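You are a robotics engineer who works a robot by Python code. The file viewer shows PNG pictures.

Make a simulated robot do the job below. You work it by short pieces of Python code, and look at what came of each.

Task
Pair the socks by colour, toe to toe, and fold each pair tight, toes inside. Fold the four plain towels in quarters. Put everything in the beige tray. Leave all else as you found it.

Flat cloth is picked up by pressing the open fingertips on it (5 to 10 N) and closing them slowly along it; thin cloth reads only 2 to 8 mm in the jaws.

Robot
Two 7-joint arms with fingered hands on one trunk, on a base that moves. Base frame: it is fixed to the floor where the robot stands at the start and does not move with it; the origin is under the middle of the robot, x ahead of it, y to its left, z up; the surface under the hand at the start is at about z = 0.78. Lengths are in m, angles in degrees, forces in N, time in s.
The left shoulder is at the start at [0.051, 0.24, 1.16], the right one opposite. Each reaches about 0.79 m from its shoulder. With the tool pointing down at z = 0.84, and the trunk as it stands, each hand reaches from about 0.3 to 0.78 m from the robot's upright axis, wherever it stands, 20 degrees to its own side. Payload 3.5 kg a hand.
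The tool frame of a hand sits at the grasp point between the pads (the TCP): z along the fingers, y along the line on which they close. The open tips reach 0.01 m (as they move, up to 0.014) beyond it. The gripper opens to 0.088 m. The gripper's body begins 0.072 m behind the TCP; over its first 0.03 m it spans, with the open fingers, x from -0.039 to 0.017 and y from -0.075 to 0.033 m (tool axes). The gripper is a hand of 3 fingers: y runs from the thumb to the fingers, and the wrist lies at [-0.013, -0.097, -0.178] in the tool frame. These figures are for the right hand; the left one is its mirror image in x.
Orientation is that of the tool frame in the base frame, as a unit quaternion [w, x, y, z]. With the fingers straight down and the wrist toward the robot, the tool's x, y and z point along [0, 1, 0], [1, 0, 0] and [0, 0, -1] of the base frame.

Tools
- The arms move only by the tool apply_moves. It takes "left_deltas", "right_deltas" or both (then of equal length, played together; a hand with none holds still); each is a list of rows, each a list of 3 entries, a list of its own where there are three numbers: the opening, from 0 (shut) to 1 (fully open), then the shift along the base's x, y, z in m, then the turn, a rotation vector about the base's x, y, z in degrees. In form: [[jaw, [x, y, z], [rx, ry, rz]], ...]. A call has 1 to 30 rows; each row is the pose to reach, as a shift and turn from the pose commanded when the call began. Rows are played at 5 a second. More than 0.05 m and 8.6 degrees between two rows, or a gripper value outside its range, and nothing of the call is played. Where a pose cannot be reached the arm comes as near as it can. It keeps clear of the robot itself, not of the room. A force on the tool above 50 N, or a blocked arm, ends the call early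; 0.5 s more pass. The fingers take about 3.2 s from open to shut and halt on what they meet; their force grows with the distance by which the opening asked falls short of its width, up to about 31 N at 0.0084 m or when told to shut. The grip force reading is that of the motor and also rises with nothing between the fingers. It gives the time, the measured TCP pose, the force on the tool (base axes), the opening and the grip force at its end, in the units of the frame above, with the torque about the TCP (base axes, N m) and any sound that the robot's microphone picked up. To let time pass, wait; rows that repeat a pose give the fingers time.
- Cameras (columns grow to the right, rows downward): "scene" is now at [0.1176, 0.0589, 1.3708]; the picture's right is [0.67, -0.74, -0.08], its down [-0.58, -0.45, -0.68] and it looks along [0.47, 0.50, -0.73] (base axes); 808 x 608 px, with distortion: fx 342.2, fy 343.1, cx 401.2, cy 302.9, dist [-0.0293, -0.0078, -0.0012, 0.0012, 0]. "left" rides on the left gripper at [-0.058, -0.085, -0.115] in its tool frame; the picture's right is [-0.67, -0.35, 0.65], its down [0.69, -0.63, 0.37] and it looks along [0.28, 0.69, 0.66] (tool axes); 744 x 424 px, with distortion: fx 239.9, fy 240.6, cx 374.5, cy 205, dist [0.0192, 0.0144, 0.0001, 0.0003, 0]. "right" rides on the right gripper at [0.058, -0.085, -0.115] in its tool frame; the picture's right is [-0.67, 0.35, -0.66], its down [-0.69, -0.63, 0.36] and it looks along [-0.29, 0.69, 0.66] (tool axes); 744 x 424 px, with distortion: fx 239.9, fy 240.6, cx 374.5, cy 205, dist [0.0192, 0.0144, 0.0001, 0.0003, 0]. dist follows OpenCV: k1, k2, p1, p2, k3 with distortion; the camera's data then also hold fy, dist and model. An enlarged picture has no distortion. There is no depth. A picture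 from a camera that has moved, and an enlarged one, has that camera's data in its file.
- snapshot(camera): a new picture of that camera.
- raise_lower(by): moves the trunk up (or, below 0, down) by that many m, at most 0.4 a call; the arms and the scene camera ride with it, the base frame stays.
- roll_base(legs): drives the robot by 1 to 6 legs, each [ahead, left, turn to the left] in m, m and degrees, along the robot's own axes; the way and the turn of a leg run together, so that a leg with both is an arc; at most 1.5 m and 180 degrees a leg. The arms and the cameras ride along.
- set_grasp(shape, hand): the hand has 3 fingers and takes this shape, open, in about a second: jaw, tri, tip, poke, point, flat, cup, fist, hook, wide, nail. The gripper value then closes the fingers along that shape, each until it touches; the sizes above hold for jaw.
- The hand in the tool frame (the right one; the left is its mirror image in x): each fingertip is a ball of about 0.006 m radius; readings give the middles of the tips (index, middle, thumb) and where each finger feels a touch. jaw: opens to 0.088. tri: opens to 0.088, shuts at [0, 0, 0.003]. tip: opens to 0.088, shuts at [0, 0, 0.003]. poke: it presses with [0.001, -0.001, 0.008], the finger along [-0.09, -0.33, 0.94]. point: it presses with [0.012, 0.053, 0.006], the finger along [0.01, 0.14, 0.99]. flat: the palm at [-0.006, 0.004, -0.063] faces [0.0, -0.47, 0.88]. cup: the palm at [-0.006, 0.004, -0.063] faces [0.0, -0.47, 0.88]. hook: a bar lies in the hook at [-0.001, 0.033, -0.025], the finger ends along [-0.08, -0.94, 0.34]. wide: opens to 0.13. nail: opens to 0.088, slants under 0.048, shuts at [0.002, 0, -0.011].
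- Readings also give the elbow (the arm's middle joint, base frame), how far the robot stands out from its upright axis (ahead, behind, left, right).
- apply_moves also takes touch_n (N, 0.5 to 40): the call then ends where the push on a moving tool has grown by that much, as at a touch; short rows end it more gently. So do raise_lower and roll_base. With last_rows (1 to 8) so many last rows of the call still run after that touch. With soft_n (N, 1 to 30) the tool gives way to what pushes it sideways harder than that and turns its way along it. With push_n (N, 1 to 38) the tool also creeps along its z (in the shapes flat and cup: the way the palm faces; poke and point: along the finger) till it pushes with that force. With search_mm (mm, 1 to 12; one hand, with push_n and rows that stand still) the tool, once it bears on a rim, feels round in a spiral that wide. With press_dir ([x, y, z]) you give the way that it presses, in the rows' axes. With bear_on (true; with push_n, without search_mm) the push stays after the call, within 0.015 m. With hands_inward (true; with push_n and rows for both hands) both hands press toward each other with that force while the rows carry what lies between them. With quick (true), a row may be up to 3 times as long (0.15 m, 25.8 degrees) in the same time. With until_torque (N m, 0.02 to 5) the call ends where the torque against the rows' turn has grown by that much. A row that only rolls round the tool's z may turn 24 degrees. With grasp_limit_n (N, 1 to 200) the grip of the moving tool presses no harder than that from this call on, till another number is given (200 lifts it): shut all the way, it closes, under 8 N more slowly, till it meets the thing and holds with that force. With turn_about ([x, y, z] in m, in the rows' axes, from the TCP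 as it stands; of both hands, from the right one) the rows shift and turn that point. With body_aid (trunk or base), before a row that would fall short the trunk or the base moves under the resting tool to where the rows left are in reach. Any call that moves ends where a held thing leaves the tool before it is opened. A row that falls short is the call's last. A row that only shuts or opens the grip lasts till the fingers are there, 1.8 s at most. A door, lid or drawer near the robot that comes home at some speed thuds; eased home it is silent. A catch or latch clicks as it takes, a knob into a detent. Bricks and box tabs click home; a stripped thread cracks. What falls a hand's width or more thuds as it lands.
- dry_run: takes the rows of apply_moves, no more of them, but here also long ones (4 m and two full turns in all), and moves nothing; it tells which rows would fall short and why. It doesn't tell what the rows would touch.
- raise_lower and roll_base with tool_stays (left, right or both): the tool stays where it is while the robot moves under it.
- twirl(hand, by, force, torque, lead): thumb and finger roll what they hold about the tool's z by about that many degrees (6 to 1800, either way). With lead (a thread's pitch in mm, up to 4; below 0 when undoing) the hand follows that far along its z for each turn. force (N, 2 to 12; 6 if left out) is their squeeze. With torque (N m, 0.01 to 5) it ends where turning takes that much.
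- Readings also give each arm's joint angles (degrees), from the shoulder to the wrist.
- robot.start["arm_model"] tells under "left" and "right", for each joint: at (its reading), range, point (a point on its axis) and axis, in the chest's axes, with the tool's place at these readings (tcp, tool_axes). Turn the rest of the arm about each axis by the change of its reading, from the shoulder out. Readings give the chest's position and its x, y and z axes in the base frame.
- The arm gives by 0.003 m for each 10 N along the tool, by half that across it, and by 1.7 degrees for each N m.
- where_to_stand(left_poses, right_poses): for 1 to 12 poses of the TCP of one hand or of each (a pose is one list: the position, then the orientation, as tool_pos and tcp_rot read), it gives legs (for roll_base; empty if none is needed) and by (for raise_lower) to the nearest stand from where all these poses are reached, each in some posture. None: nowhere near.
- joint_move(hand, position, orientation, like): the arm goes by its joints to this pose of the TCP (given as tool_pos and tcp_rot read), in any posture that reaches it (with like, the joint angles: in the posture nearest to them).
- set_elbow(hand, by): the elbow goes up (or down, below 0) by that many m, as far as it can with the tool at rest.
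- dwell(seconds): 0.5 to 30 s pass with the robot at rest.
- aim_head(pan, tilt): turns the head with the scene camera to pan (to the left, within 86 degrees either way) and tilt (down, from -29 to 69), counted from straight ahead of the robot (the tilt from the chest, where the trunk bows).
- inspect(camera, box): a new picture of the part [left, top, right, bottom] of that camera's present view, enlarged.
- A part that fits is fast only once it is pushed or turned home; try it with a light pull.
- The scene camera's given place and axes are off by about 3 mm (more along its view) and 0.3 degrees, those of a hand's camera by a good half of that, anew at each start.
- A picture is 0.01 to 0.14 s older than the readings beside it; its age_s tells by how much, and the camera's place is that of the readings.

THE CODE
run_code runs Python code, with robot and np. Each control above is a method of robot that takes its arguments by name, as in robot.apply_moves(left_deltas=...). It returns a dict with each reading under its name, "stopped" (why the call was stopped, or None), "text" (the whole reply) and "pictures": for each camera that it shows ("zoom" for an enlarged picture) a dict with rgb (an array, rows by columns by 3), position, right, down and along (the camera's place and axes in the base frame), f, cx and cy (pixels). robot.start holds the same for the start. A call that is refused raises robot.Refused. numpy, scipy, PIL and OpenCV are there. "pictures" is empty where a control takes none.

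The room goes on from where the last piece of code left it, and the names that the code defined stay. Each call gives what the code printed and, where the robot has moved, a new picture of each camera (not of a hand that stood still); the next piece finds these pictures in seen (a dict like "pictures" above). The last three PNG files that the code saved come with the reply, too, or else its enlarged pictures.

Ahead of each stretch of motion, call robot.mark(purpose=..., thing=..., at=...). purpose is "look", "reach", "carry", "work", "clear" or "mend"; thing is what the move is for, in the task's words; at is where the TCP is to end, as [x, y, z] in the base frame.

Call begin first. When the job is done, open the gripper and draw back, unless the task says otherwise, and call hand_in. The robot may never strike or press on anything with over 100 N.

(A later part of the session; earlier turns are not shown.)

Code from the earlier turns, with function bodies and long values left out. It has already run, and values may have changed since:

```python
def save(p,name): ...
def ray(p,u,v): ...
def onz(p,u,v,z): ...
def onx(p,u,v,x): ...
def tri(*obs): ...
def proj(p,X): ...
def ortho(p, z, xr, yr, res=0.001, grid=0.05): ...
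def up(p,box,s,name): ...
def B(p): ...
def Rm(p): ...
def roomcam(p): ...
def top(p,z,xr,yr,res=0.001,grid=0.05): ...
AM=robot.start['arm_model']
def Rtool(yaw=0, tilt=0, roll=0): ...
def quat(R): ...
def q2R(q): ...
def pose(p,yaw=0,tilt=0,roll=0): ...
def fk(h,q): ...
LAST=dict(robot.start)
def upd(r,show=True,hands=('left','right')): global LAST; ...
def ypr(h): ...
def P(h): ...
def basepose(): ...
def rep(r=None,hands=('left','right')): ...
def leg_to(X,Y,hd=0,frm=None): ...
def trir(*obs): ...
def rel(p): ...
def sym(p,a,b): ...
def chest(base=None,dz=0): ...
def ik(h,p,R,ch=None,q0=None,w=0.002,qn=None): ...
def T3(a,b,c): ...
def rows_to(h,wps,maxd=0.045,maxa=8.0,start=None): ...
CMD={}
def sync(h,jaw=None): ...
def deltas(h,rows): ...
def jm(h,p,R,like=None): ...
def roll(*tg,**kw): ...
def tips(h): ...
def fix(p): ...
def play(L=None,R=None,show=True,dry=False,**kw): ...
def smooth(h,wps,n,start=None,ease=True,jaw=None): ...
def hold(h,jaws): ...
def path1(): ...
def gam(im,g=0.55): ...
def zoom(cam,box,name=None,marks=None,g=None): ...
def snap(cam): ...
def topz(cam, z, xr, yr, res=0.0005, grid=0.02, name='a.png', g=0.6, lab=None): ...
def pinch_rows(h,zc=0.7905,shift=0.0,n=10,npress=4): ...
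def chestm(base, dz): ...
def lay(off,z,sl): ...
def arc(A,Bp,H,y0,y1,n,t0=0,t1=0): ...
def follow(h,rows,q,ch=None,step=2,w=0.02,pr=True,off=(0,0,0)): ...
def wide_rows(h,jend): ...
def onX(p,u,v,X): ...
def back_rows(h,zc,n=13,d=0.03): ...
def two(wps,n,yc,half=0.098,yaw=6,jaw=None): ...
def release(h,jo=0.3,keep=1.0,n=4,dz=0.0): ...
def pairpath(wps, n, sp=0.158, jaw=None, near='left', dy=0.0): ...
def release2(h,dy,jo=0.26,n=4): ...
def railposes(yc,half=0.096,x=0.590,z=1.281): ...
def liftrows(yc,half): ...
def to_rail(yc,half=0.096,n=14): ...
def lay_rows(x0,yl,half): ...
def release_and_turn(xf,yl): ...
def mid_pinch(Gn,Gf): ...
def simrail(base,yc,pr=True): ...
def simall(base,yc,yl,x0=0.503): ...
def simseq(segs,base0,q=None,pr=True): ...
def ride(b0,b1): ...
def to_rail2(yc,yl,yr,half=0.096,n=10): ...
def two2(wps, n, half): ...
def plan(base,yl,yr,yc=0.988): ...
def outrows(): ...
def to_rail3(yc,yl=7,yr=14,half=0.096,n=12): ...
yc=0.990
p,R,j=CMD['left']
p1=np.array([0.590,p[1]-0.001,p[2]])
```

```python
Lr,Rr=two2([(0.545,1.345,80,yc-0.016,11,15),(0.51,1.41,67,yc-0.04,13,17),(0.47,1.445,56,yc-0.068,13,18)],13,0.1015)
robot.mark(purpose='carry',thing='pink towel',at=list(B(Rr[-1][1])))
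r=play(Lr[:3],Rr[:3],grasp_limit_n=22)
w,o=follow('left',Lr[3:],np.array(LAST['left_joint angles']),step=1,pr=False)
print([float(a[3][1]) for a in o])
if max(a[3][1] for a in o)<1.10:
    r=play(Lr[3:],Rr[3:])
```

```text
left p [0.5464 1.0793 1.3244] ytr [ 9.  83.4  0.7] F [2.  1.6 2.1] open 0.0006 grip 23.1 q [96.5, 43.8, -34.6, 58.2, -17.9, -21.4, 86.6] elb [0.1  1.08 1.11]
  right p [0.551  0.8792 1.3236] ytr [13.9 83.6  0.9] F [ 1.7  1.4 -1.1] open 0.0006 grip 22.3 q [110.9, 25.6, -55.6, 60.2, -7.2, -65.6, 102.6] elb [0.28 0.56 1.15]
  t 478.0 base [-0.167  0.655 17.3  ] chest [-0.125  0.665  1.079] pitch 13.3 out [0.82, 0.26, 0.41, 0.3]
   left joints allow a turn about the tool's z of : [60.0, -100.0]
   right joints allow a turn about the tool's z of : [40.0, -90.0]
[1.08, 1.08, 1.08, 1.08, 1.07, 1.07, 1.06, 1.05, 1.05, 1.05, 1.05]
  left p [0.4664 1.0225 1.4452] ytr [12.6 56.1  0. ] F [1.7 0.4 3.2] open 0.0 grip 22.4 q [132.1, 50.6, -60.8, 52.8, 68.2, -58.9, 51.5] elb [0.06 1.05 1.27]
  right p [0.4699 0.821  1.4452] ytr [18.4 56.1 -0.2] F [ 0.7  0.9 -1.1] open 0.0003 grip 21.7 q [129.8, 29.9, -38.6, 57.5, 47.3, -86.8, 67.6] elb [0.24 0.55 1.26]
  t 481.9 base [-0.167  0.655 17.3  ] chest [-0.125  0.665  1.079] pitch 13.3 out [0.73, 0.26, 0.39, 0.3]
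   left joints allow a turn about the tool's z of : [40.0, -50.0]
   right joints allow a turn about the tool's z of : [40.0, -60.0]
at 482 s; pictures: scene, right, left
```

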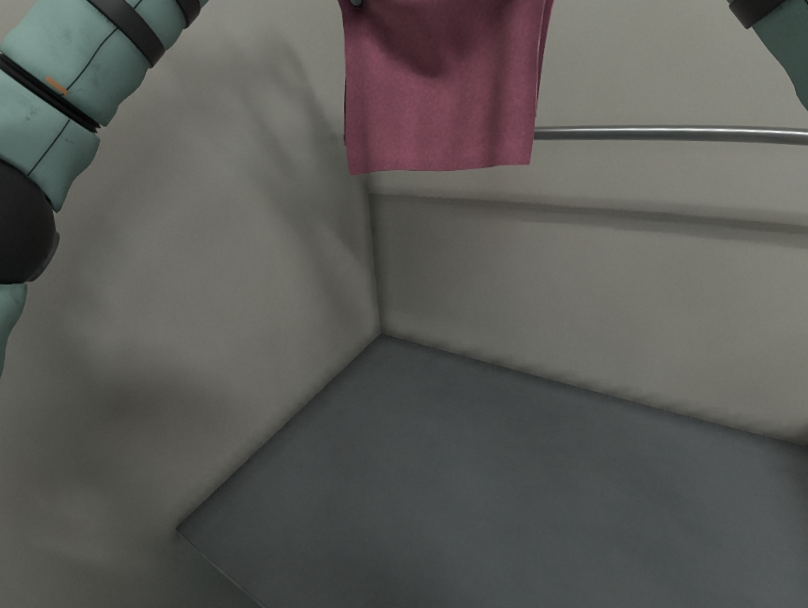

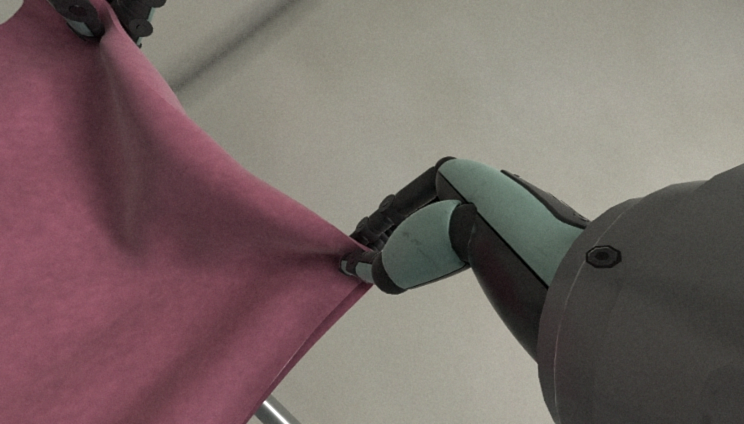

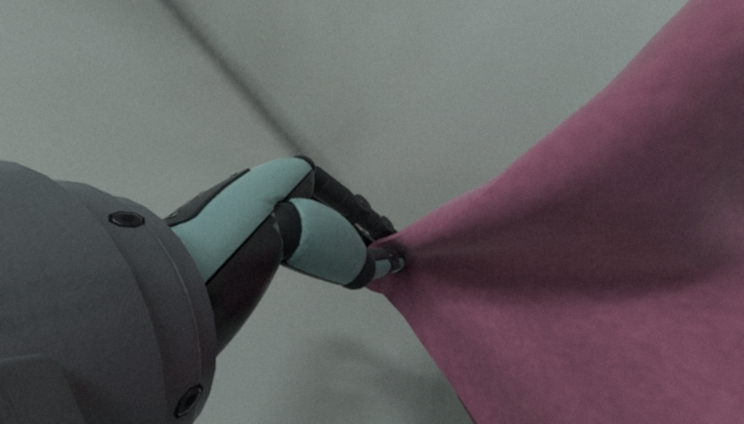

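```python
YL=0.54
robot.mark(purpose='carry',thing='pink towel',at=list(B([0.505,YL-0.1015,1.005])))
r=roll((-0.182,0.50,0))
ym=(P('left')[1]+P('right')[1])/2
Lr,Rr=two([(0.47,1.37,48,ym+(YL-ym)*.2),(0.46,1.19,32,ym+(YL-ym)*.6),(0.49,1.05,23,YL),(0.505,1.005,20,YL)],16,YL,half=0.1015)
print([round(float(np.linalg.norm(a[1]-b[1])),4) for a,b in zip(Lr,Rr)])
w,o=follow('left',Lr,np.array(LAST['left_joint angles']),step=3,pr=False);print([a[3] for a in o])
w,o=follow('right',Rr,np.array(LAST['right_joint angles']),step=3,pr=False);print([a[3] for a in o])
t=play(Lr,Rr,dry=True)
if 'short' not in t:
    r=play(Lr,Rr)
    r=robot.aim_head(pan=4,tilt=42);upd(r,False)
    z=zoom('scene',(250,60,560,300),'a.png',g=0.7)
```

```text
left p [0.5327 0.658  1.4456] ytr [-4.5 56.1  0.1] F [1.6 1.2 2.6] open 0.0 grip 21.9 q [132.1, 50.6, -60.9, 52.8, 68.1, -58.9, 51.5] elb [0.15 0.8  1.27]
  right p [0.4766 0.4638 1.4449] ytr [ 1.1 56.1  0.1] F [ 0.1 -0.5 -0.5] open 0.0003 grip 22.2 q [129.6, 30.0, -38.6, 57.7, 47.3, -86.8, 67.6] elb [0.17 0.28 1.26]
  t 485.6 base [-0.177  0.493  0.   ] chest [-0.138  0.491  1.079] pitch 13.3 out [0.73, 0.26, 0.38, 0.3]
[0.2012, 0.2016, 0.2038, 0.2057, 0.2064, 0.206, 0.2052, 0.2042, 0.2037, 0.2037, 0.2036, 0.2034, 0.2031, 0.203, 0.203, 0.203]
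[array([0.15, 0.82, 1.27]), array([0.13, 0.88, 1.25]), array([0.13, 0.9 , 1.23]), array([0.13, 0.91, 1.2 ]), array([0.16, 0.9 , 1.17]), array([0.17, 0.89, 1.14]), array([0.17, 0.89, 1.14])]
[array([0.18, 0.26, 1.25]), array([0.21, 0.23, 1.2 ]), array([0.21, 0.2 , 1.15]), array([0.22, 0.19, 1.11]), array([0.21, 0.18, 1.06]), array([0.21, 0.18, 1.04]), array([0.21, 0.18, 1.04])]
['every row is in reach']
  left p [0.5054 0.6415 1.0046] ytr [-6.1 20.1 -0. ] F [-0.2 -0.1  1.9] open 0.0 grip 22.0 q [98.9, 61.0, -72.8, 95.8, 67.4, -68.4, 83.8] elb [0.17 0.89 1.13]
  right p [0.5058 0.4392 1.0047] ytr [ 6.2 20.3 -0.3] F [-0.4 -0.  -1.4] open 0.0 grip 22.5 q [84.2, 34.4, -42.4, 88.5, 57.2, -94.8, 80.0] elb [0.21 0.19 1.03]
  t 491.1 base [-0.177  0.493  0.   ] chest [-0.138  0.492  1.08 ] pitch 13.3 out [0.72, 0.26, 0.47, 0.38]
   left joints allow a turn about the tool's z of : [110.0, -80.0]
   right joints allow a turn about the tool's z of : [100.0, -110.0]
at 493 s; pictures: scene, right, left, a.png
```

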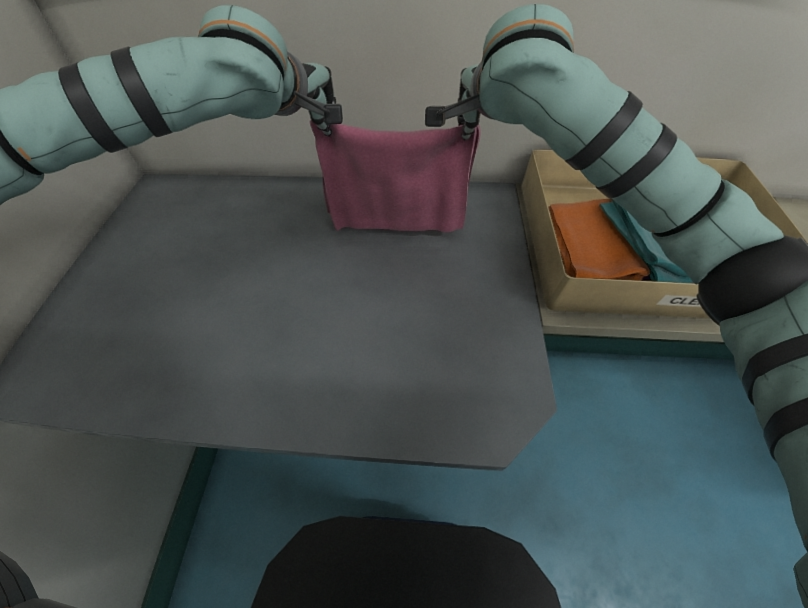

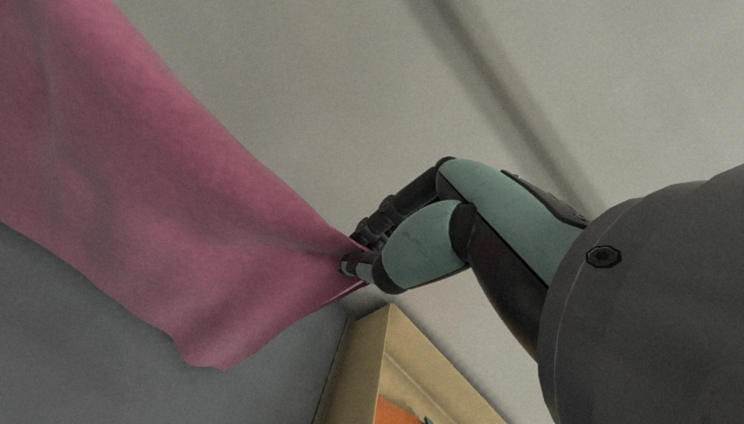

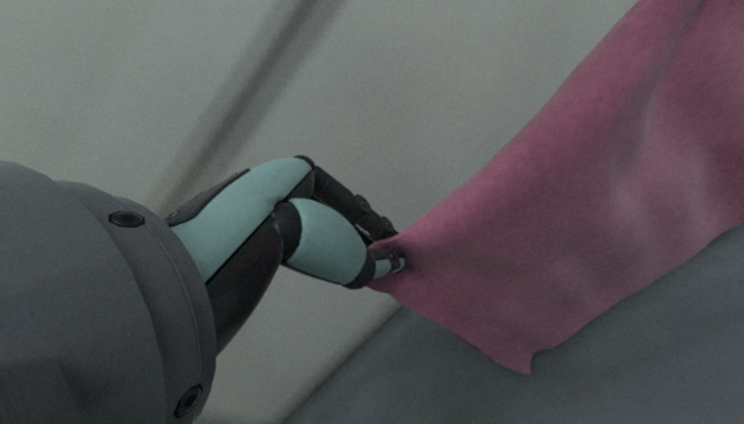

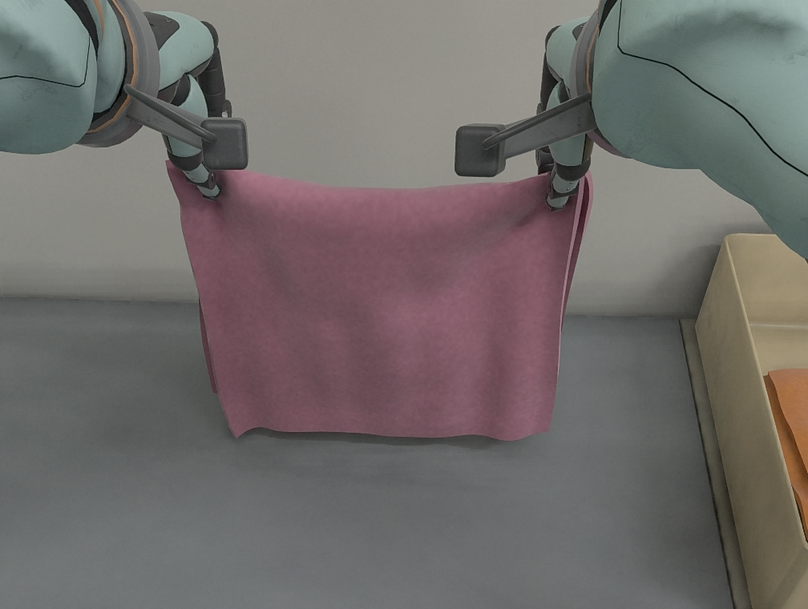

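```python
Lr,Rr=lay_rows(0.503,YL,0.1015)
wl,ol=follow('left',Lr,np.array(LAST['left_joint angles']),step=3,pr=False)
wr,orr=follow('right',Rr,np.array(LAST['right_joint angles']),step=3,pr=False)
print([a[3] for a in ol],[a[3] for a in orr])
t=play(Lr,Rr,dry=True)
if 'short' not in t and min(a[3][2] for a in ol+orr)>0.85:
    robot.mark(purpose='work',thing='pink towel',at=list(B([0.283,YL-0.1015,0.805])))
    r=play(Lr,Rr)
    topz('scene',0.789,(0.20,0.54),(YL-.185,YL+.185),res=0.0005)
```

```text
[array([0.17, 0.9 , 1.13]), array([0.15, 0.92, 1.11]), array([0.14, 0.93, 1.1 ]), array([0.14, 0.94, 1.08]), array([0.13, 0.94, 1.05]), array([0.13, 0.94, 1.04]), array([0.13, 0.94, 1.04])] [array([0.21, 0.18, 1.02]), array([0.2 , 0.16, 0.99]), array([0.18, 0.15, 0.96]), array([0.16, 0.14, 0.93]), array([0.14, 0.14, 0.9 ]), array([0.12, 0.14, 0.88]), array([0.12, 0.14, 0.88])]
['every row is in reach']
  left p [0.2825 0.6415 0.8048] ytr [-6.1 10.1 -0.2] F [ 1.5 -0.1  2.1] open 0.0 grip 21.7 q [74.7, 66.2, -83.0, 136.8, 45.7, -91.0, 122.9] elb [0.13 0.94 1.04]
  right p [0.2829 0.4393 0.8055] ytr [ 6.2  9.9 -0.1] F [ 1.3 -0.7 -0.4] open 0.0 grip 21.6 q [53.4, 35.3, -55.6, 128.0, 50.2, -119.8, 111.5] elb [0.12 0.14 0.89]
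  t 496.5 base [-0.177  0.493  0.   ] chest [-0.139  0.492  1.079] pitch 13.2 out [0.5, 0.26, 0.52, 0.42]
   left joints allow a turn about the tool's z of : [80.0, -30.0]
   right joints allow a turn about the tool's z of : [50.0, -320.0]
at 496 s; pictures: scene, right, left, a.png
```

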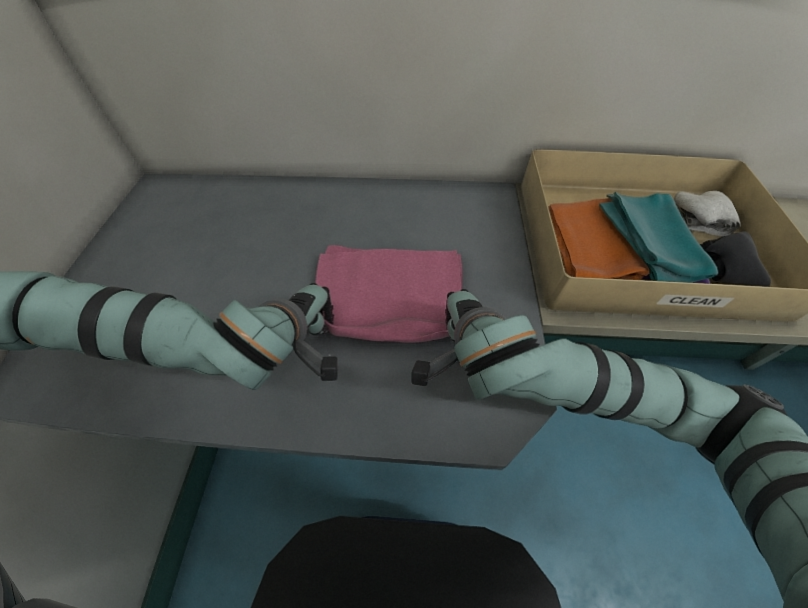

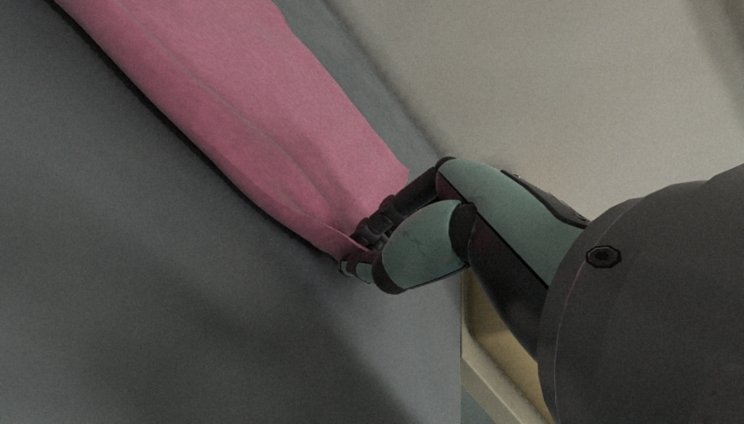

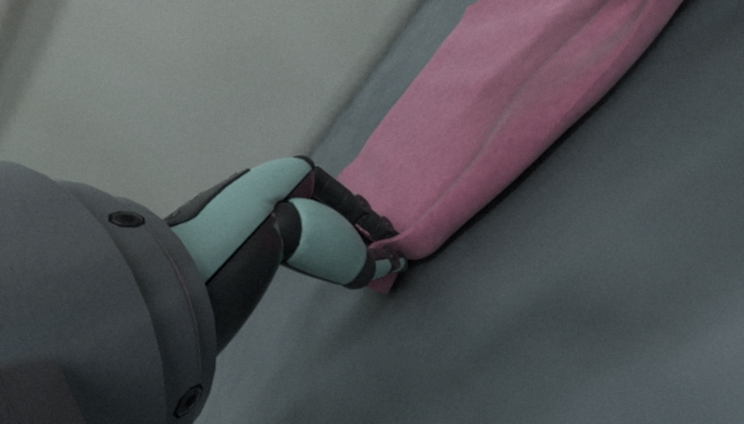

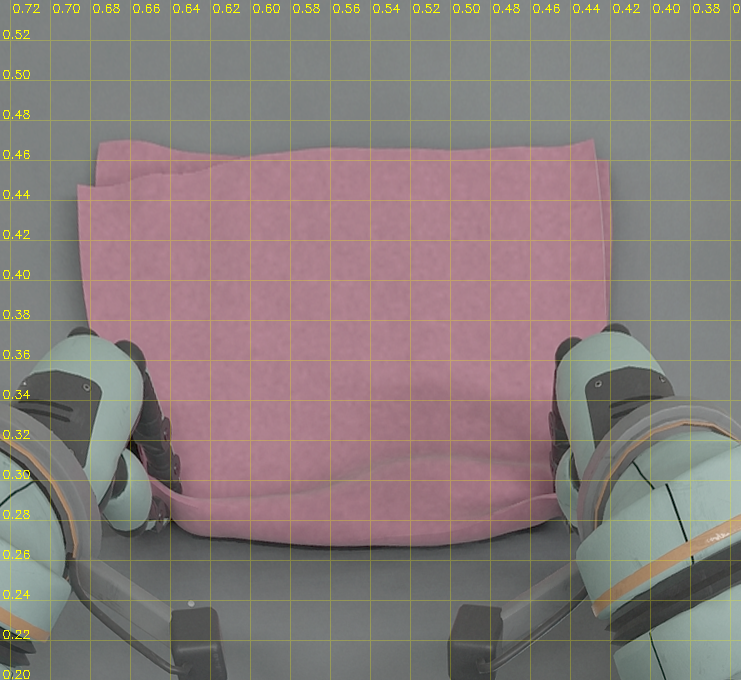

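```python
z=zoom('scene',(520,130,808,330),'b.png',g=0.7)
Lr,Rr=release_and_turn(0.283,YL)
wl,ol=follow('left',Lr,np.array(LAST['left_joint angles']),step=2,pr=False)
wr,orr=follow('right',Rr,np.array(LAST['right_joint angles']),step=2,pr=False)
print([a[3] for a in ol],[a[3] for a in orr])
t=play(Lr,Rr,dry=True)
if 'short' not in t and min(a[3][2] for a in orr)>0.85:
    robot.mark(purpose='reach',thing='pink towel',at=list(B([0.28,YL,0.798])))
    r=play(Lr,Rr)
    topz('scene',0.789,(0.22,0.52),(YL-.165,YL+.165),res=0.0004)
```

```text
[array([0.13, 0.94, 1.04]), array([0.13, 0.94, 1.04]), array([0.13, 0.94, 1.04]), array([0.07, 0.94, 0.93]), array([0.07, 0.95, 0.95]), array([0.1 , 0.93, 0.95]), array([0.15, 0.88, 0.95]), array([0.16, 0.87, 0.96])] [array([0.12, 0.14, 0.89]), array([0.12, 0.14, 0.88]), array([0.12, 0.14, 0.88]), array([0.14, 0.13, 0.9 ]), array([0.14, 0.12, 0.92]), array([0.14, 0.12, 0.93]), array([0.15, 0.13, 0.93]), array([0.16, 0.14, 0.93])]
['every row is in reach']
  left p [0.4086 0.5909 0.8644] ytr [-59.6   3.   -0.1] F [-1.   0.3  0.5] open 0.0389 grip 0.1 q [93.3, 59.6, -83.2, 93.0, 111.6, -43.8, 0.7] elb [0.17 0.89 1.1 ]
  right p [0.2886 0.4907 0.8646] ytr [60.1  3.1  0. ] F [-1.1 -0.8 -1.3] open 0.0389 grip 0.1 q [64.6, 39.8, -45.6, 117.1, 82.3, -85.5, 42.6] elb [0.16 0.13 0.95]
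  t 500.4 base [-0.177  0.493  0.   ] chest [-0.138  0.492  1.079] pitch 13.3 out [0.63, 0.26, 0.48, 0.43]
   left joints allow a turn about the tool's z of : [100.0, -10.0]
   right joints allow a turn about the tool's z of : [80.0, -120.0]
at 500 s; pictures: scene, right, left, b.png, a.png
```

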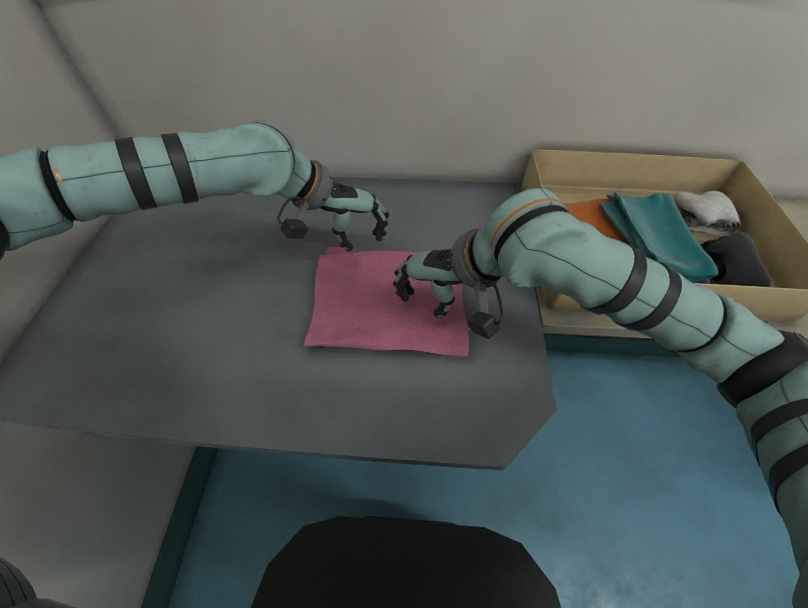

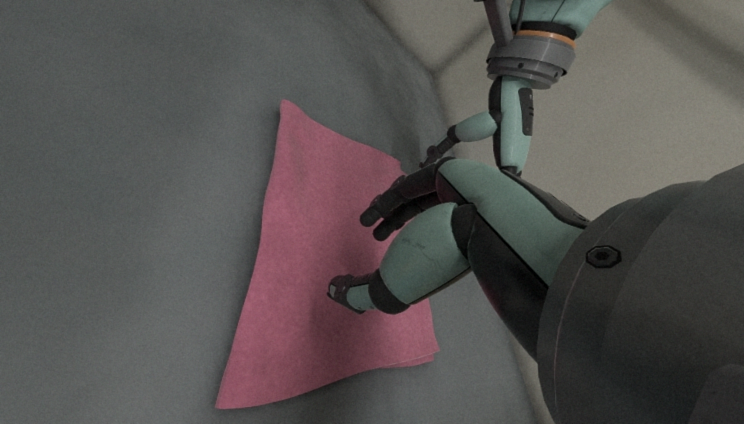

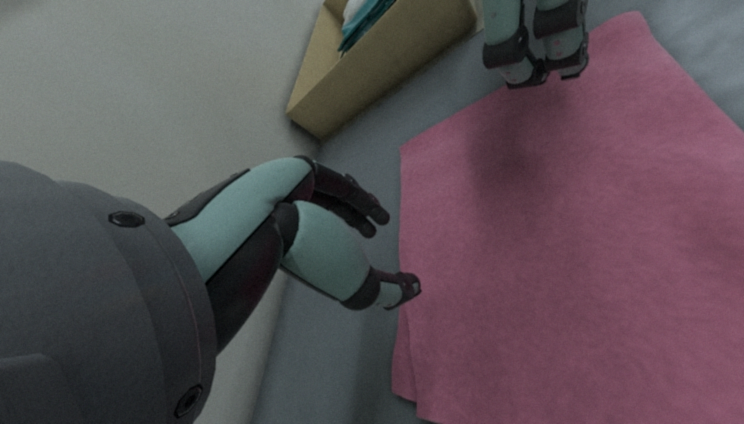

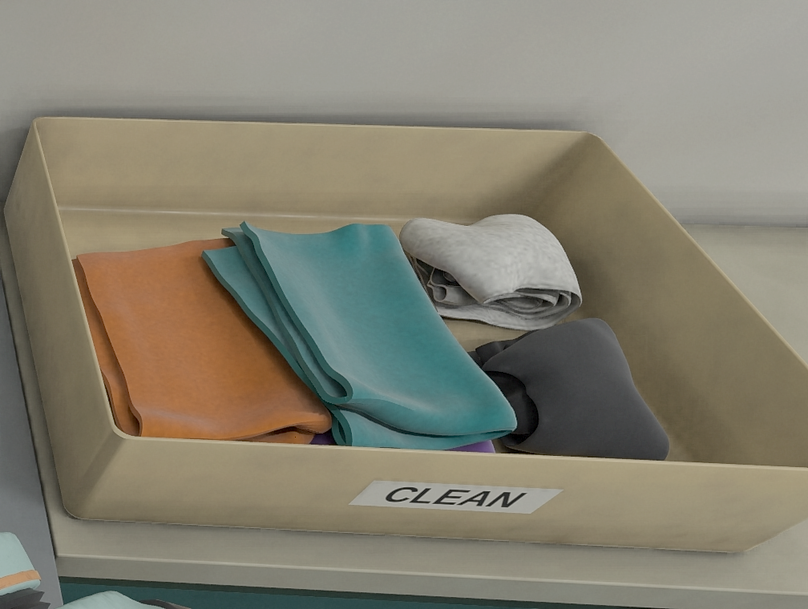

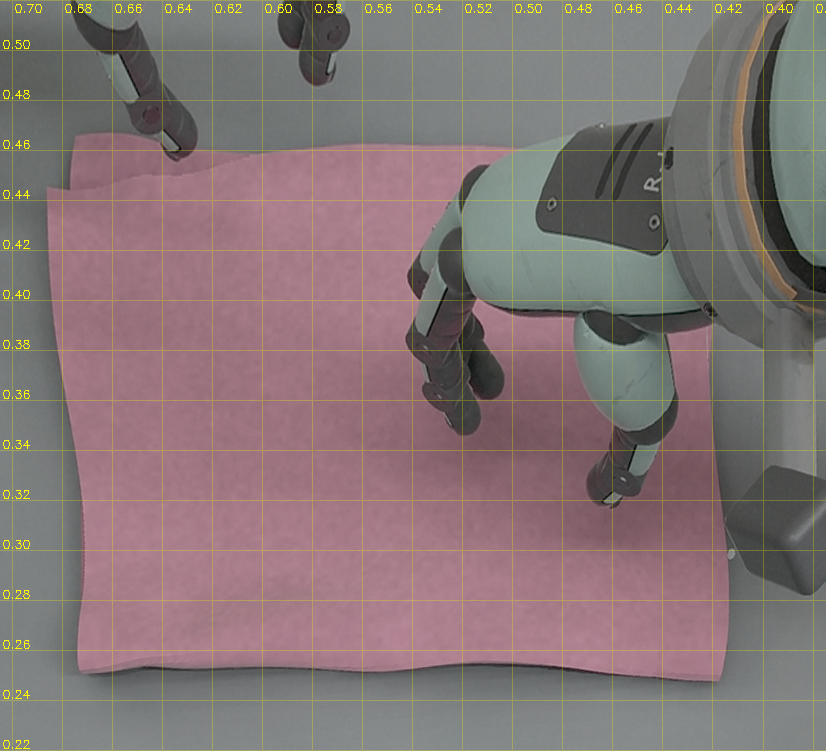

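```python
Gn=(0.279,0.546);Gf=(0.435,0.553)
r=mid_pinch(Gn,Gf)
if r:
    z=zoom('left',(250,130,600,380),'a.png',g=0.7)
    z=zoom('right',(150,130,500,380),'b.png',g=0.7)
```

```text
['every row is in reach']
  left p [0.4353 0.5527 0.7942] ytr [-90.1   0.2   0.1] F [ 1.  -0.6  8.6] open 0.011 grip 25.8 q [84.9, 36.5, -71.4, 57.6, 135.1, -70.8, -44.0] elb [0.21 0.8  1.02]
  right p [0.2802 0.5469 0.7932] ytr [90.   0.4 -0.1] F [2.2 0.5 8.1] open 0.0128 grip 24.5 q [65.2, 27.2, -51.2, 96.6, 94.2, -80.6, 1.4] elb [0.17 0.19 0.92]
  t 505.6 base [-0.177  0.493  0.   ] chest [-0.139  0.492  1.08 ] pitch 13.2 out [0.69, 0.26, 0.38, 0.36]
   left_mean force : [0.85, 0.29, 7.65]
   right_mean force : [-0.42, -0.23, 8.41]
   left joints allow a turn about the tool's z of : [20.0, -40.0]
   right joints allow a turn about the tool's z of : [120.0, -230.0]
at 506 s; pictures: scene, right, left, a.png, b.png
```

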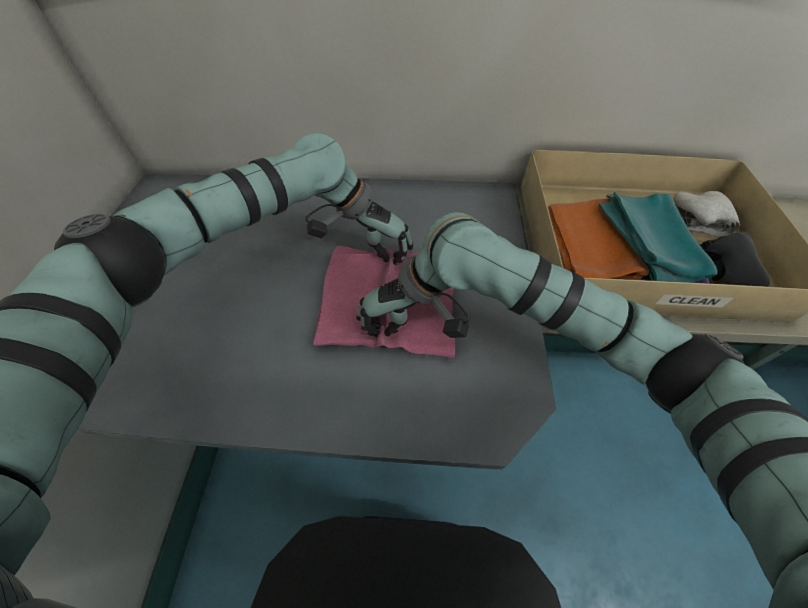

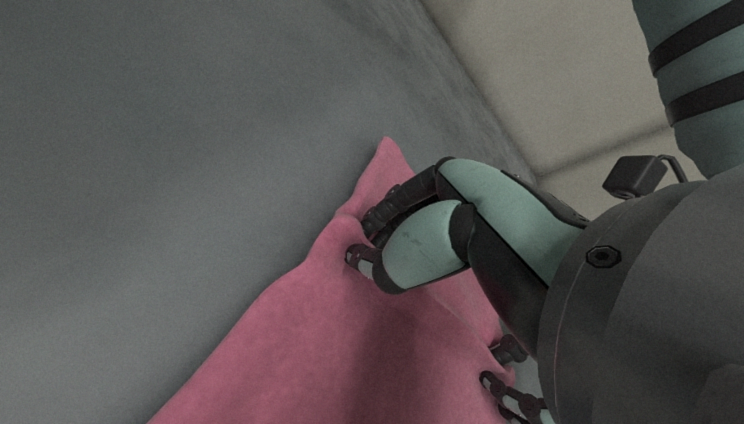

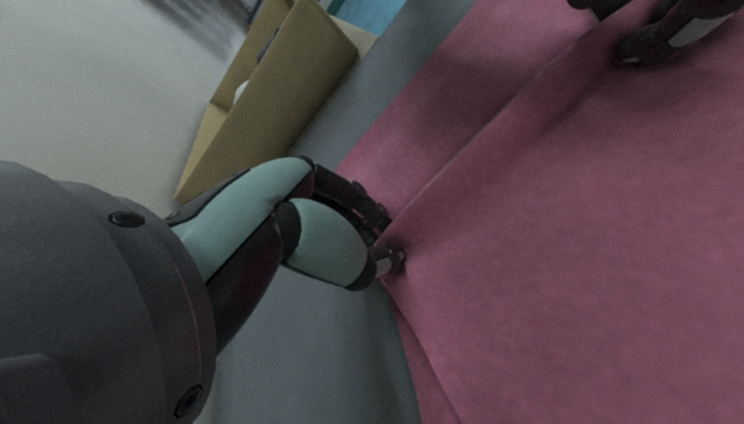

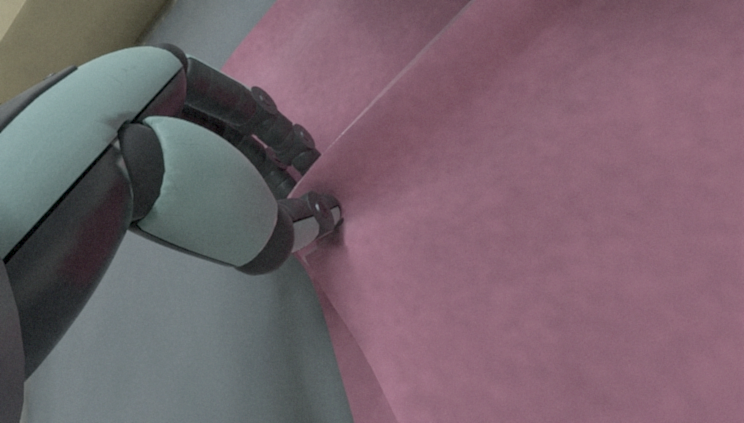

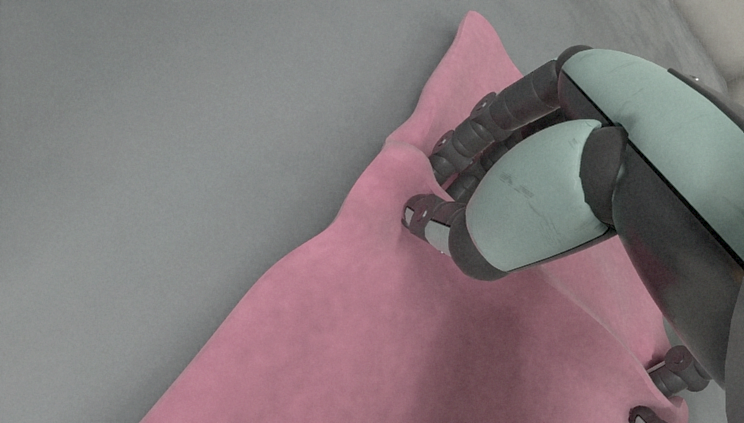

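```python
robot.mark(purpose='work',thing='pink towel',at=list(B([0.275,0.55,0.975])))
Lr,Rr=pairpath([(0.279,0.549,0.86,0,0),(0.277,0.55,0.93,0,0),(0.275,0.55,0.975,18,22)],9,sp=0.156,near='right')
t=play(Lr,Rr,dry=True)
if 'short' not in t:
    r=play(Lr,Rr)
    z=zoom('left',(300,0,744,424),'a.png',g=0.7)
    z=zoom('right',(130,150,570,424),'b.png',g=0.7)
```

```text
['every row is in reach']
  left p [0.4308 0.5499 0.9726] ytr [-89.9 -18.3  -0. ] F [-4.5  0.1 -1. ] open 0.009 grip 25.0 q [110.1, 37.0, -78.8, 57.5, 143.9, -96.9, -16.9] elb [0.21 0.76 1.15]
  right p [0.2752 0.5485 0.9715] ytr [89.8 21.5 -0.2] F [ 2.7 -1.3 -0.6] open 0.0081 grip 25.1 q [69.7, 33.4, -34.2, 108.4, 108.5, -77.5, 5.6] elb [0.18 0.17 0.96]
  t 508.4 base [-0.177  0.493  0.   ] chest [-0.138  0.491  1.079] pitch 13.3 out [0.68, 0.26, 0.34, 0.4]
   left joints allow a turn about the tool's z of : [20.0, -110.0]
   right joints allow a turn about the tool's z of : [110.0, -80.0]
at 510 s; pictures: scene, right, left, a.png, b.png
```

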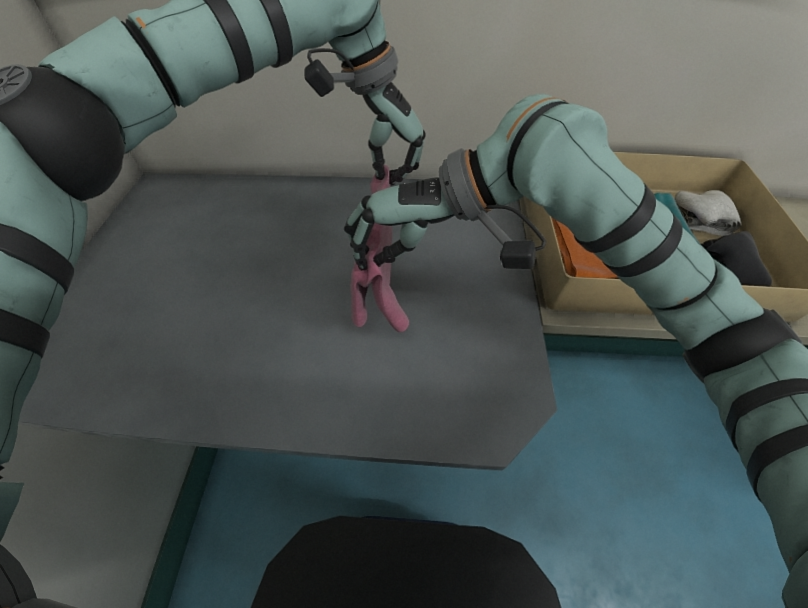

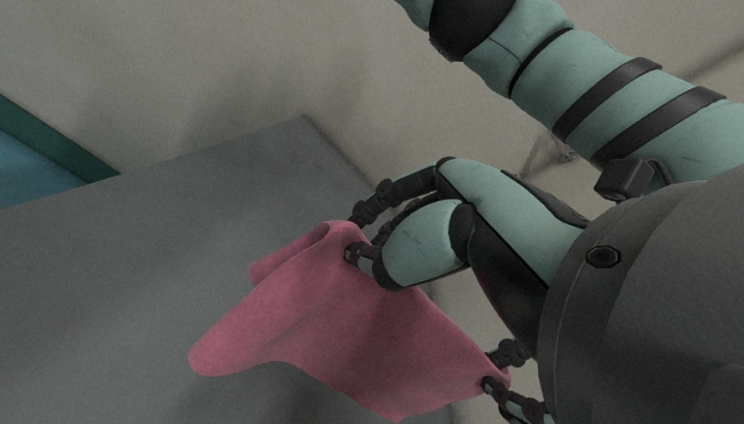

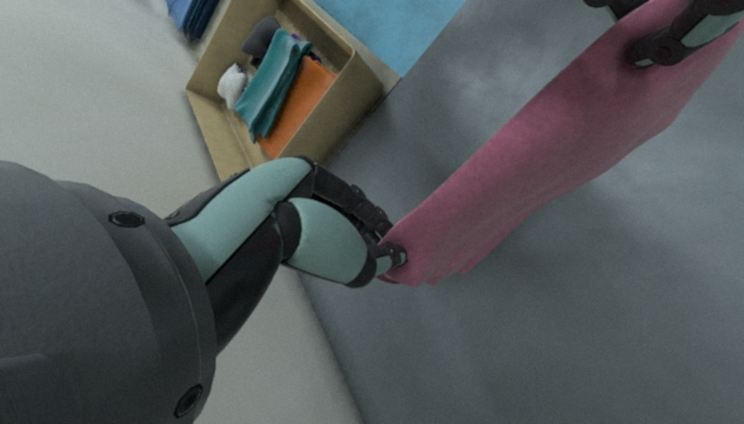

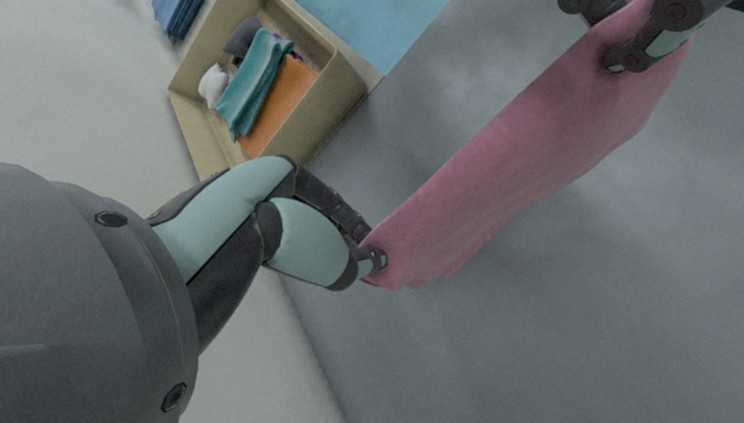

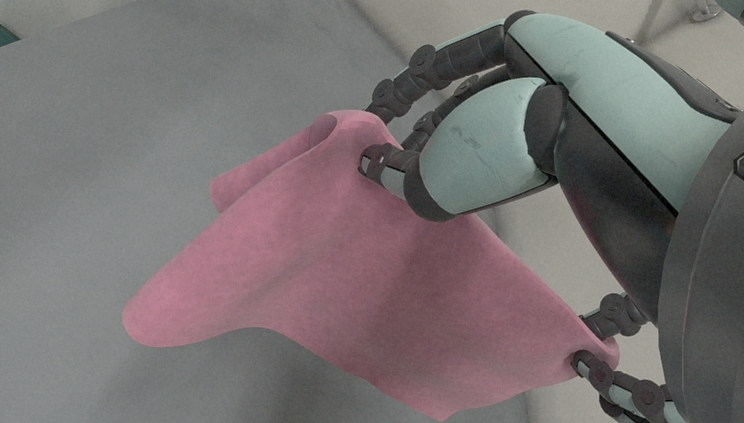

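```python
print(AM['left']['range'])
for h in ['left','right']:
    p,R,j=CMD[h]
    w,o=follow(h,[(0,p+[0,d,0],R) for d in np.linspace(0,0.235,6)],np.array(LAST[h+'_joint angles']),step=1)
zl=zoom('left',(200,0,360,170),'a.png',g=0.7)
zs=zoom('scene',(580,170,760,300),'b.png',g=0.7)
```

```text
[[-66.0, 170.0], [-23.0, 147.0], [-147.0, 147.0], [2.0, 144.0], [-164.0, 164.0], [-164.0, 164.0], [-172.0, 172.0]]
   [0.431 0.55  0.975] [109.9  37.1 -78.5  57.  144.1 -97.  -17.6] 0.0 0.0 [0.22 0.76 1.15]
   [0.431 0.597 0.975] [108.   43.9 -78.   61.6 144.7 -97.9 -19.6] 0.0 0.0 [0.21 0.8  1.15]
   [0.431 0.644 0.975] [106.2  50.  -77.4  64.1 145.8 -99.5 -22.4] 0.0 0.0 [0.2  0.83 1.15]
   [0.431 0.691 0.975] [ 104.4   55.1  -76.8   64.8  147.2 -101.7  -26. ] 0.0 0.0 [0.19 0.86 1.15]
   [0.431 0.738 0.975] [ 102.7   59.5  -76.2   63.6  148.9 -104.4  -30. ] 0.0 0.0 [0.18 0.88 1.14]
   [0.431 0.785 0.975] [ 101.2   62.8  -75.6   60.6  150.7 -107.7  -34.6] 0.0 0.0 [0.17 0.89 1.14]
   [0.431 0.785 0.975] [ 101.2   62.8  -75.6   60.6  150.7 -107.7  -34.6] 0.0 0.0 [0.17 0.89 1.14]
   [0.275 0.55  0.975] [ 70.   32.8 -34.2 107.5 108.8 -77.5   5.1] 0.0 0.0 [0.19 0.17 0.96]
   [0.275 0.597 0.975] [ 73.8  26.1 -37.4 102.7 103.4 -75.9   7. ] 0.0 0.0 [0.2  0.21 0.96]
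   [0.275 0.644 0.975] [ 77.4  19.2 -40.   96.3  98.9 -74.    7.6] 0.0 0.0 [0.2  0.25 0.97]
   [0.275 0.691 0.975] [ 81.2  12.3 -41.8  88.5  95.3 -71.8   6.8] 0.0 0.0 [0.2  0.29 0.98]
   [0.275 0.738 0.975] [ 85.3   5.1 -42.7  78.8  92.7 -69.    4.4] 0.0 0.0 [0.2  0.33 0.99]
   [0.275 0.785 0.975] [ 90.2  -2.5 -42.6  66.7  91.4 -65.7  -0.1] 0.0 0.0 [0.19 0.38 1.01]
   [0.275 0.785 0.975] [ 90.2  -2.5 -42.6  66.7  91.4 -65.7  -0.1] 0.0 0.0 [0.19 0.38 1.01]
at 511 s; pictures: a.png, b.png
```

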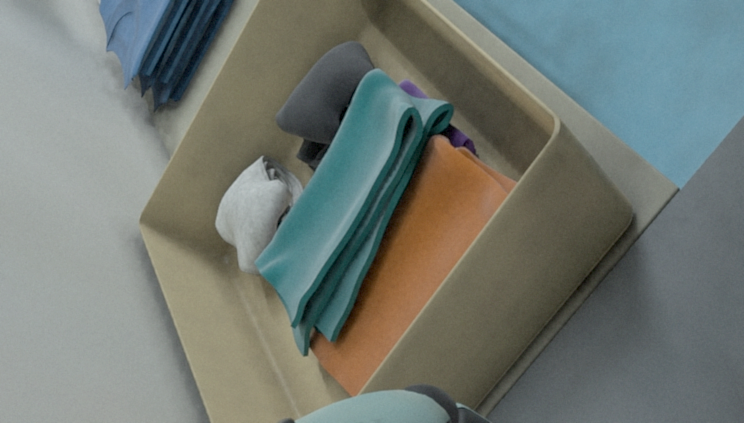

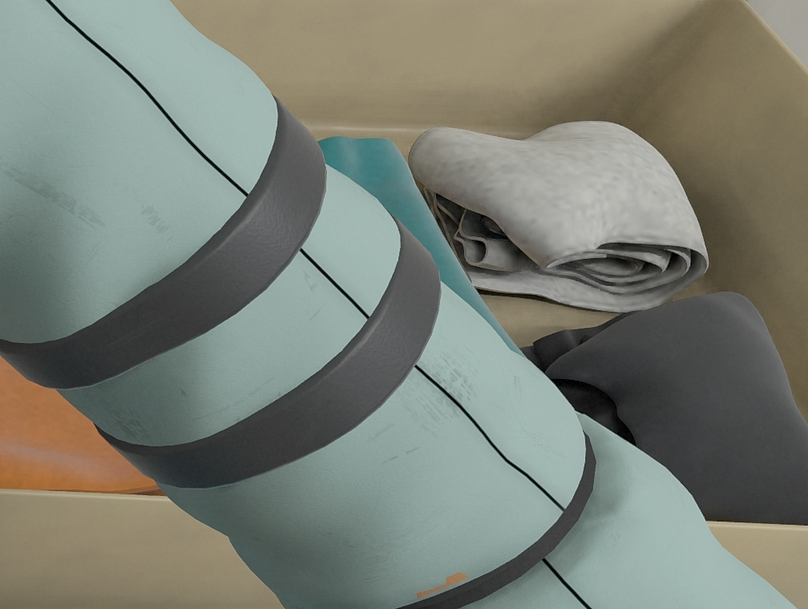

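```python
cam0=np.array([0.185,0.087,1.295])
def tri2(pic,u,v,pt):
    o,d=ray(pic,u,v);o=Rm(o);d=Rm(d);d2=np.array(pt)-cam0
    A=np.array([d,-d2]).T;s=np.linalg.lstsq(A,cam0-o,rcond=None)[0]
    a=o+d*s[0];b=cam0+d2*s[1];return ((a+b)/2).round(3),round(float(np.linalg.norm(a-b)),4)
print(Rm(seen['scene']['position'])-[basepose()[0],basepose()[1],0])
print('teal far top corner',tri2(zl,293,326,[0.627,0.122,0.81]))
print('teal near top corner',tri2(zl,412,108,[0.425,0.122,0.81]))
print('teal far low corner',tri2(zl,333,341,[0.596,0.146,0.81]))
print('teal near low corner',tri2(zl,450,106,[0.392,0.108,0.81]))
print('orange near fold',tri2(zl,440,137,[0.41,0.122,0.81]))
robot.mark(purpose='carry',thing='pink towel',at=list(B([0.42,0.365,0.972])))
r=roll((-0.177,0.262,0),tool_stays='both')
print(Rm(LAST['right_elbow']),Rm(LAST['left_elbow']))
```

```text
[0.19060035 0.00473347 1.2676    ]
teal far top corner (array([0.592, 0.12 , 0.841]), 0.0109)
teal near top corner (array([0.399, 0.119, 0.856]), 0.007)
teal far low corner (array([0.579, 0.145, 0.821]), 0.0116)
teal near low corner (array([0.38 , 0.108, 0.828]), 0.008)
orange near fold (array([0.399, 0.121, 0.828]), 0.0044)
  left p [0.4304 0.5504 0.971 ] ytr [-89.7 -18.2  -0. ] F [-1.5 -3.2  0.4] open 0.0058 grip 24.5 q [100.6, 62.6, -74.4, 62.0, 149.4, -107.5, -33.0] elb [0.16 0.66 1.14]
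  right p [0.2742 0.5491 0.9705] ytr [90.1 21.5  0.2] F [-0.4 -0.6 -1.4] open 0.0078 grip 25.3 q [89.2, -1.3, -43.0, 69.0, 91.4, -66.2, 1.1] elb [0.19 0.14 1.01]
  t 516.4 base [-0.179  0.255  0.4  ] chest [-0.137  0.26   1.079] pitch 13.3 out [0.68, 0.26, 0.47, 0.31]
[0.18894096 0.13822559 1.006     ] [0.16315204 0.66324838 1.141     ]
at 517 s; pictures: scene
```

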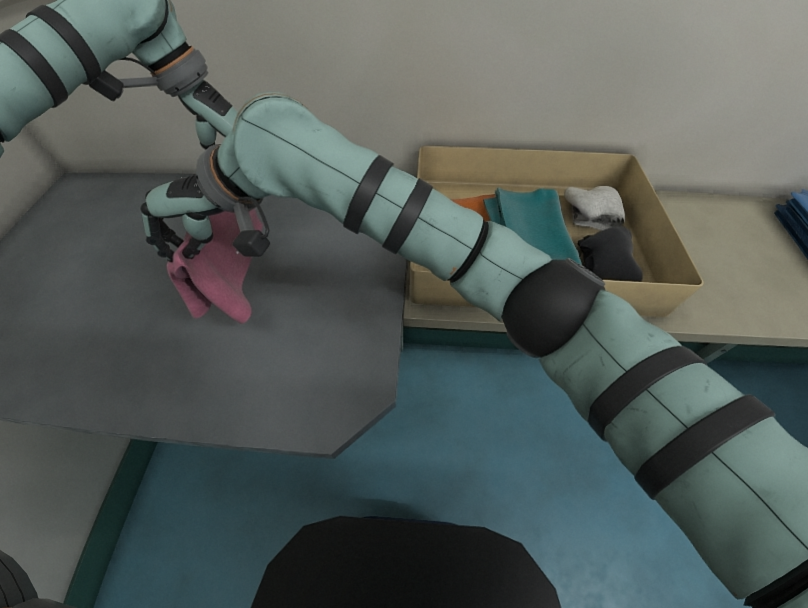

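```python
cam0=np.array([0.152,0.087,1.2676])
print('teal far top corner',tri2(zl,293,326,[0.627,0.122,0.81]))
print('teal near top corner',tri2(zl,412,108,[0.425,0.122,0.81]))
print('teal far low corner',tri2(zl,333,341,[0.596,0.146,0.81]))
print('orange near fold',tri2(zl,440,137,[0.41,0.122,0.81]))
r=roll((-0.16,0.074,0),(-0.035,0.074,0))
```

```text
teal far top corner (array([0.59, 0.12, 0.84]), 0.0078)
teal near top corner (array([0.397, 0.119, 0.854]), 0.003)
teal far low corner (array([0.578, 0.145, 0.821]), 0.0102)
orange near fold (array([0.399, 0.121, 0.827]), 0.0028)
  left p [0.5725 0.3706 0.9713] ytr [-90.  -18.2   0.1] F [ 0.5 -0.8 -0.2] open 0.0058 grip 25.5 q [100.6, 62.6, -74.4, 62.2, 149.4, -107.5, -32.9] elb [0.31 0.48 1.14]
  right p [0.4165 0.3701 0.9708] ytr [89.9 21.5  0.1] F [ 0.9 -1.1 -1.3] open 0.0075 grip 24.5 q [89.2, -1.3, -43.0, 69.1, 91.3, -66.2, 1.2] elb [ 0.33 -0.04  1.01]
  t 520.8 base [-0.039  0.077  0.   ] chest [0.004 0.082 1.079] pitch 13.3 out [0.68, 0.26, 0.47, 0.31]
at 521 s; pictures: scene, right, left
```

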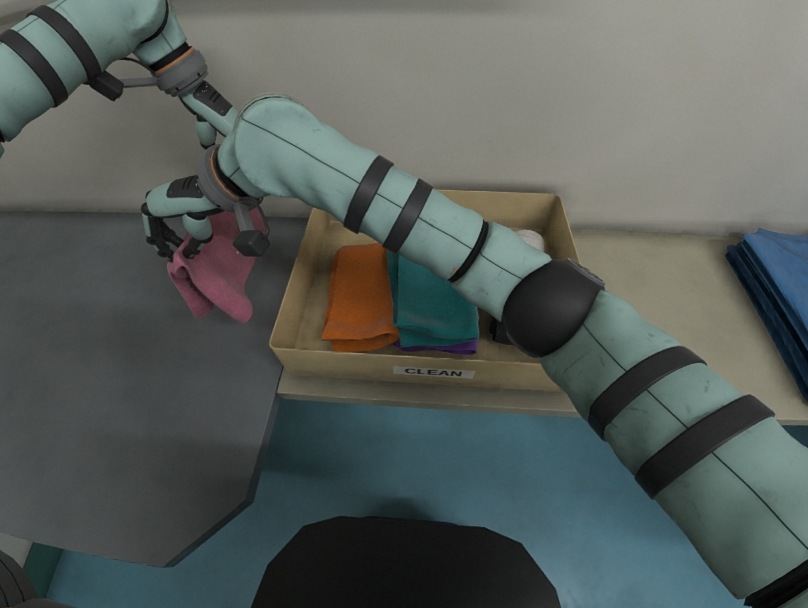

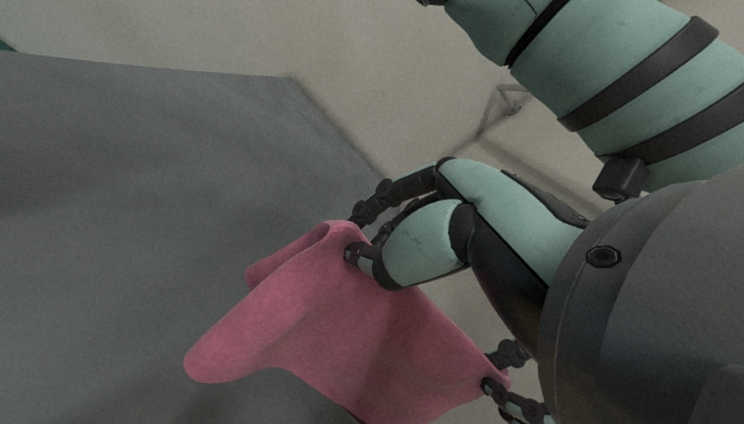

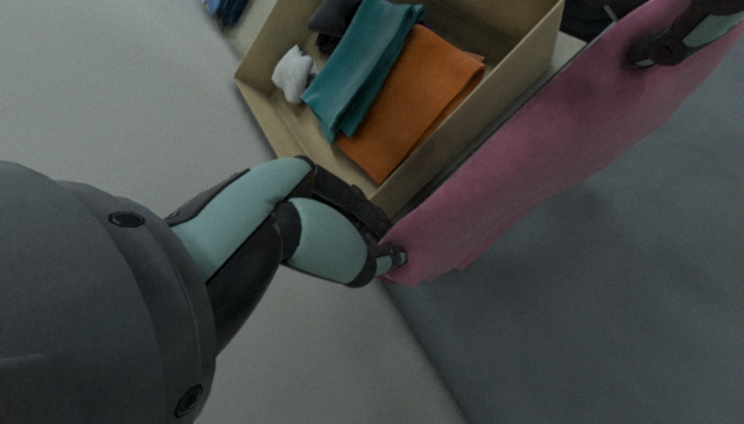

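```python
robot.mark(purpose='carry',thing='pink towel',at=list(B([0.42,0.143,0.858])))
Lr,Rr=pairpath([(0.417,0.345,0.938,18,22),(0.418,0.287,0.916,18,22),(0.419,0.225,0.896,16,19),(0.42,0.18,0.879,13,15),(0.42,0.146,0.866,11,11)],16,sp=0.155,near='right')
wl,ol=follow('left',Lr,np.array(LAST['left_joint angles']),step=3,pr=False)
wr,orr=follow('right',Rr,np.array(LAST['right_joint angles']),step=3,pr=False)
print([a[3] for a in ol],[a[3] for a in orr])
t=play(Lr,Rr,dry=True)
if 'short' not in t and min(a[3][2] for a in orr+ol)>0.938:
    r=play(Lr,Rr)
    z=zoom('scene',(260,190,500,390),'a.png',g=0.7)
```

```text
[array([0.31, 0.48, 1.13]), array([0.32, 0.48, 1.12]), array([0.33, 0.45, 1.11]), array([0.35, 0.43, 1.1 ]), array([0.35, 0.4 , 1.09]), array([0.36, 0.38, 1.08]), array([0.36, 0.38, 1.08])] [array([ 0.33, -0.04,  1.  ]), array([ 0.33, -0.08,  0.96]), array([ 0.33, -0.13,  0.94]), array([ 0.33, -0.17,  0.93]), array([ 0.32, -0.21,  0.93]), array([ 0.32, -0.23,  0.94]), array([ 0.32, -0.23,  0.94])]
['every row is in reach']
at 523 s; pictures: scene
```

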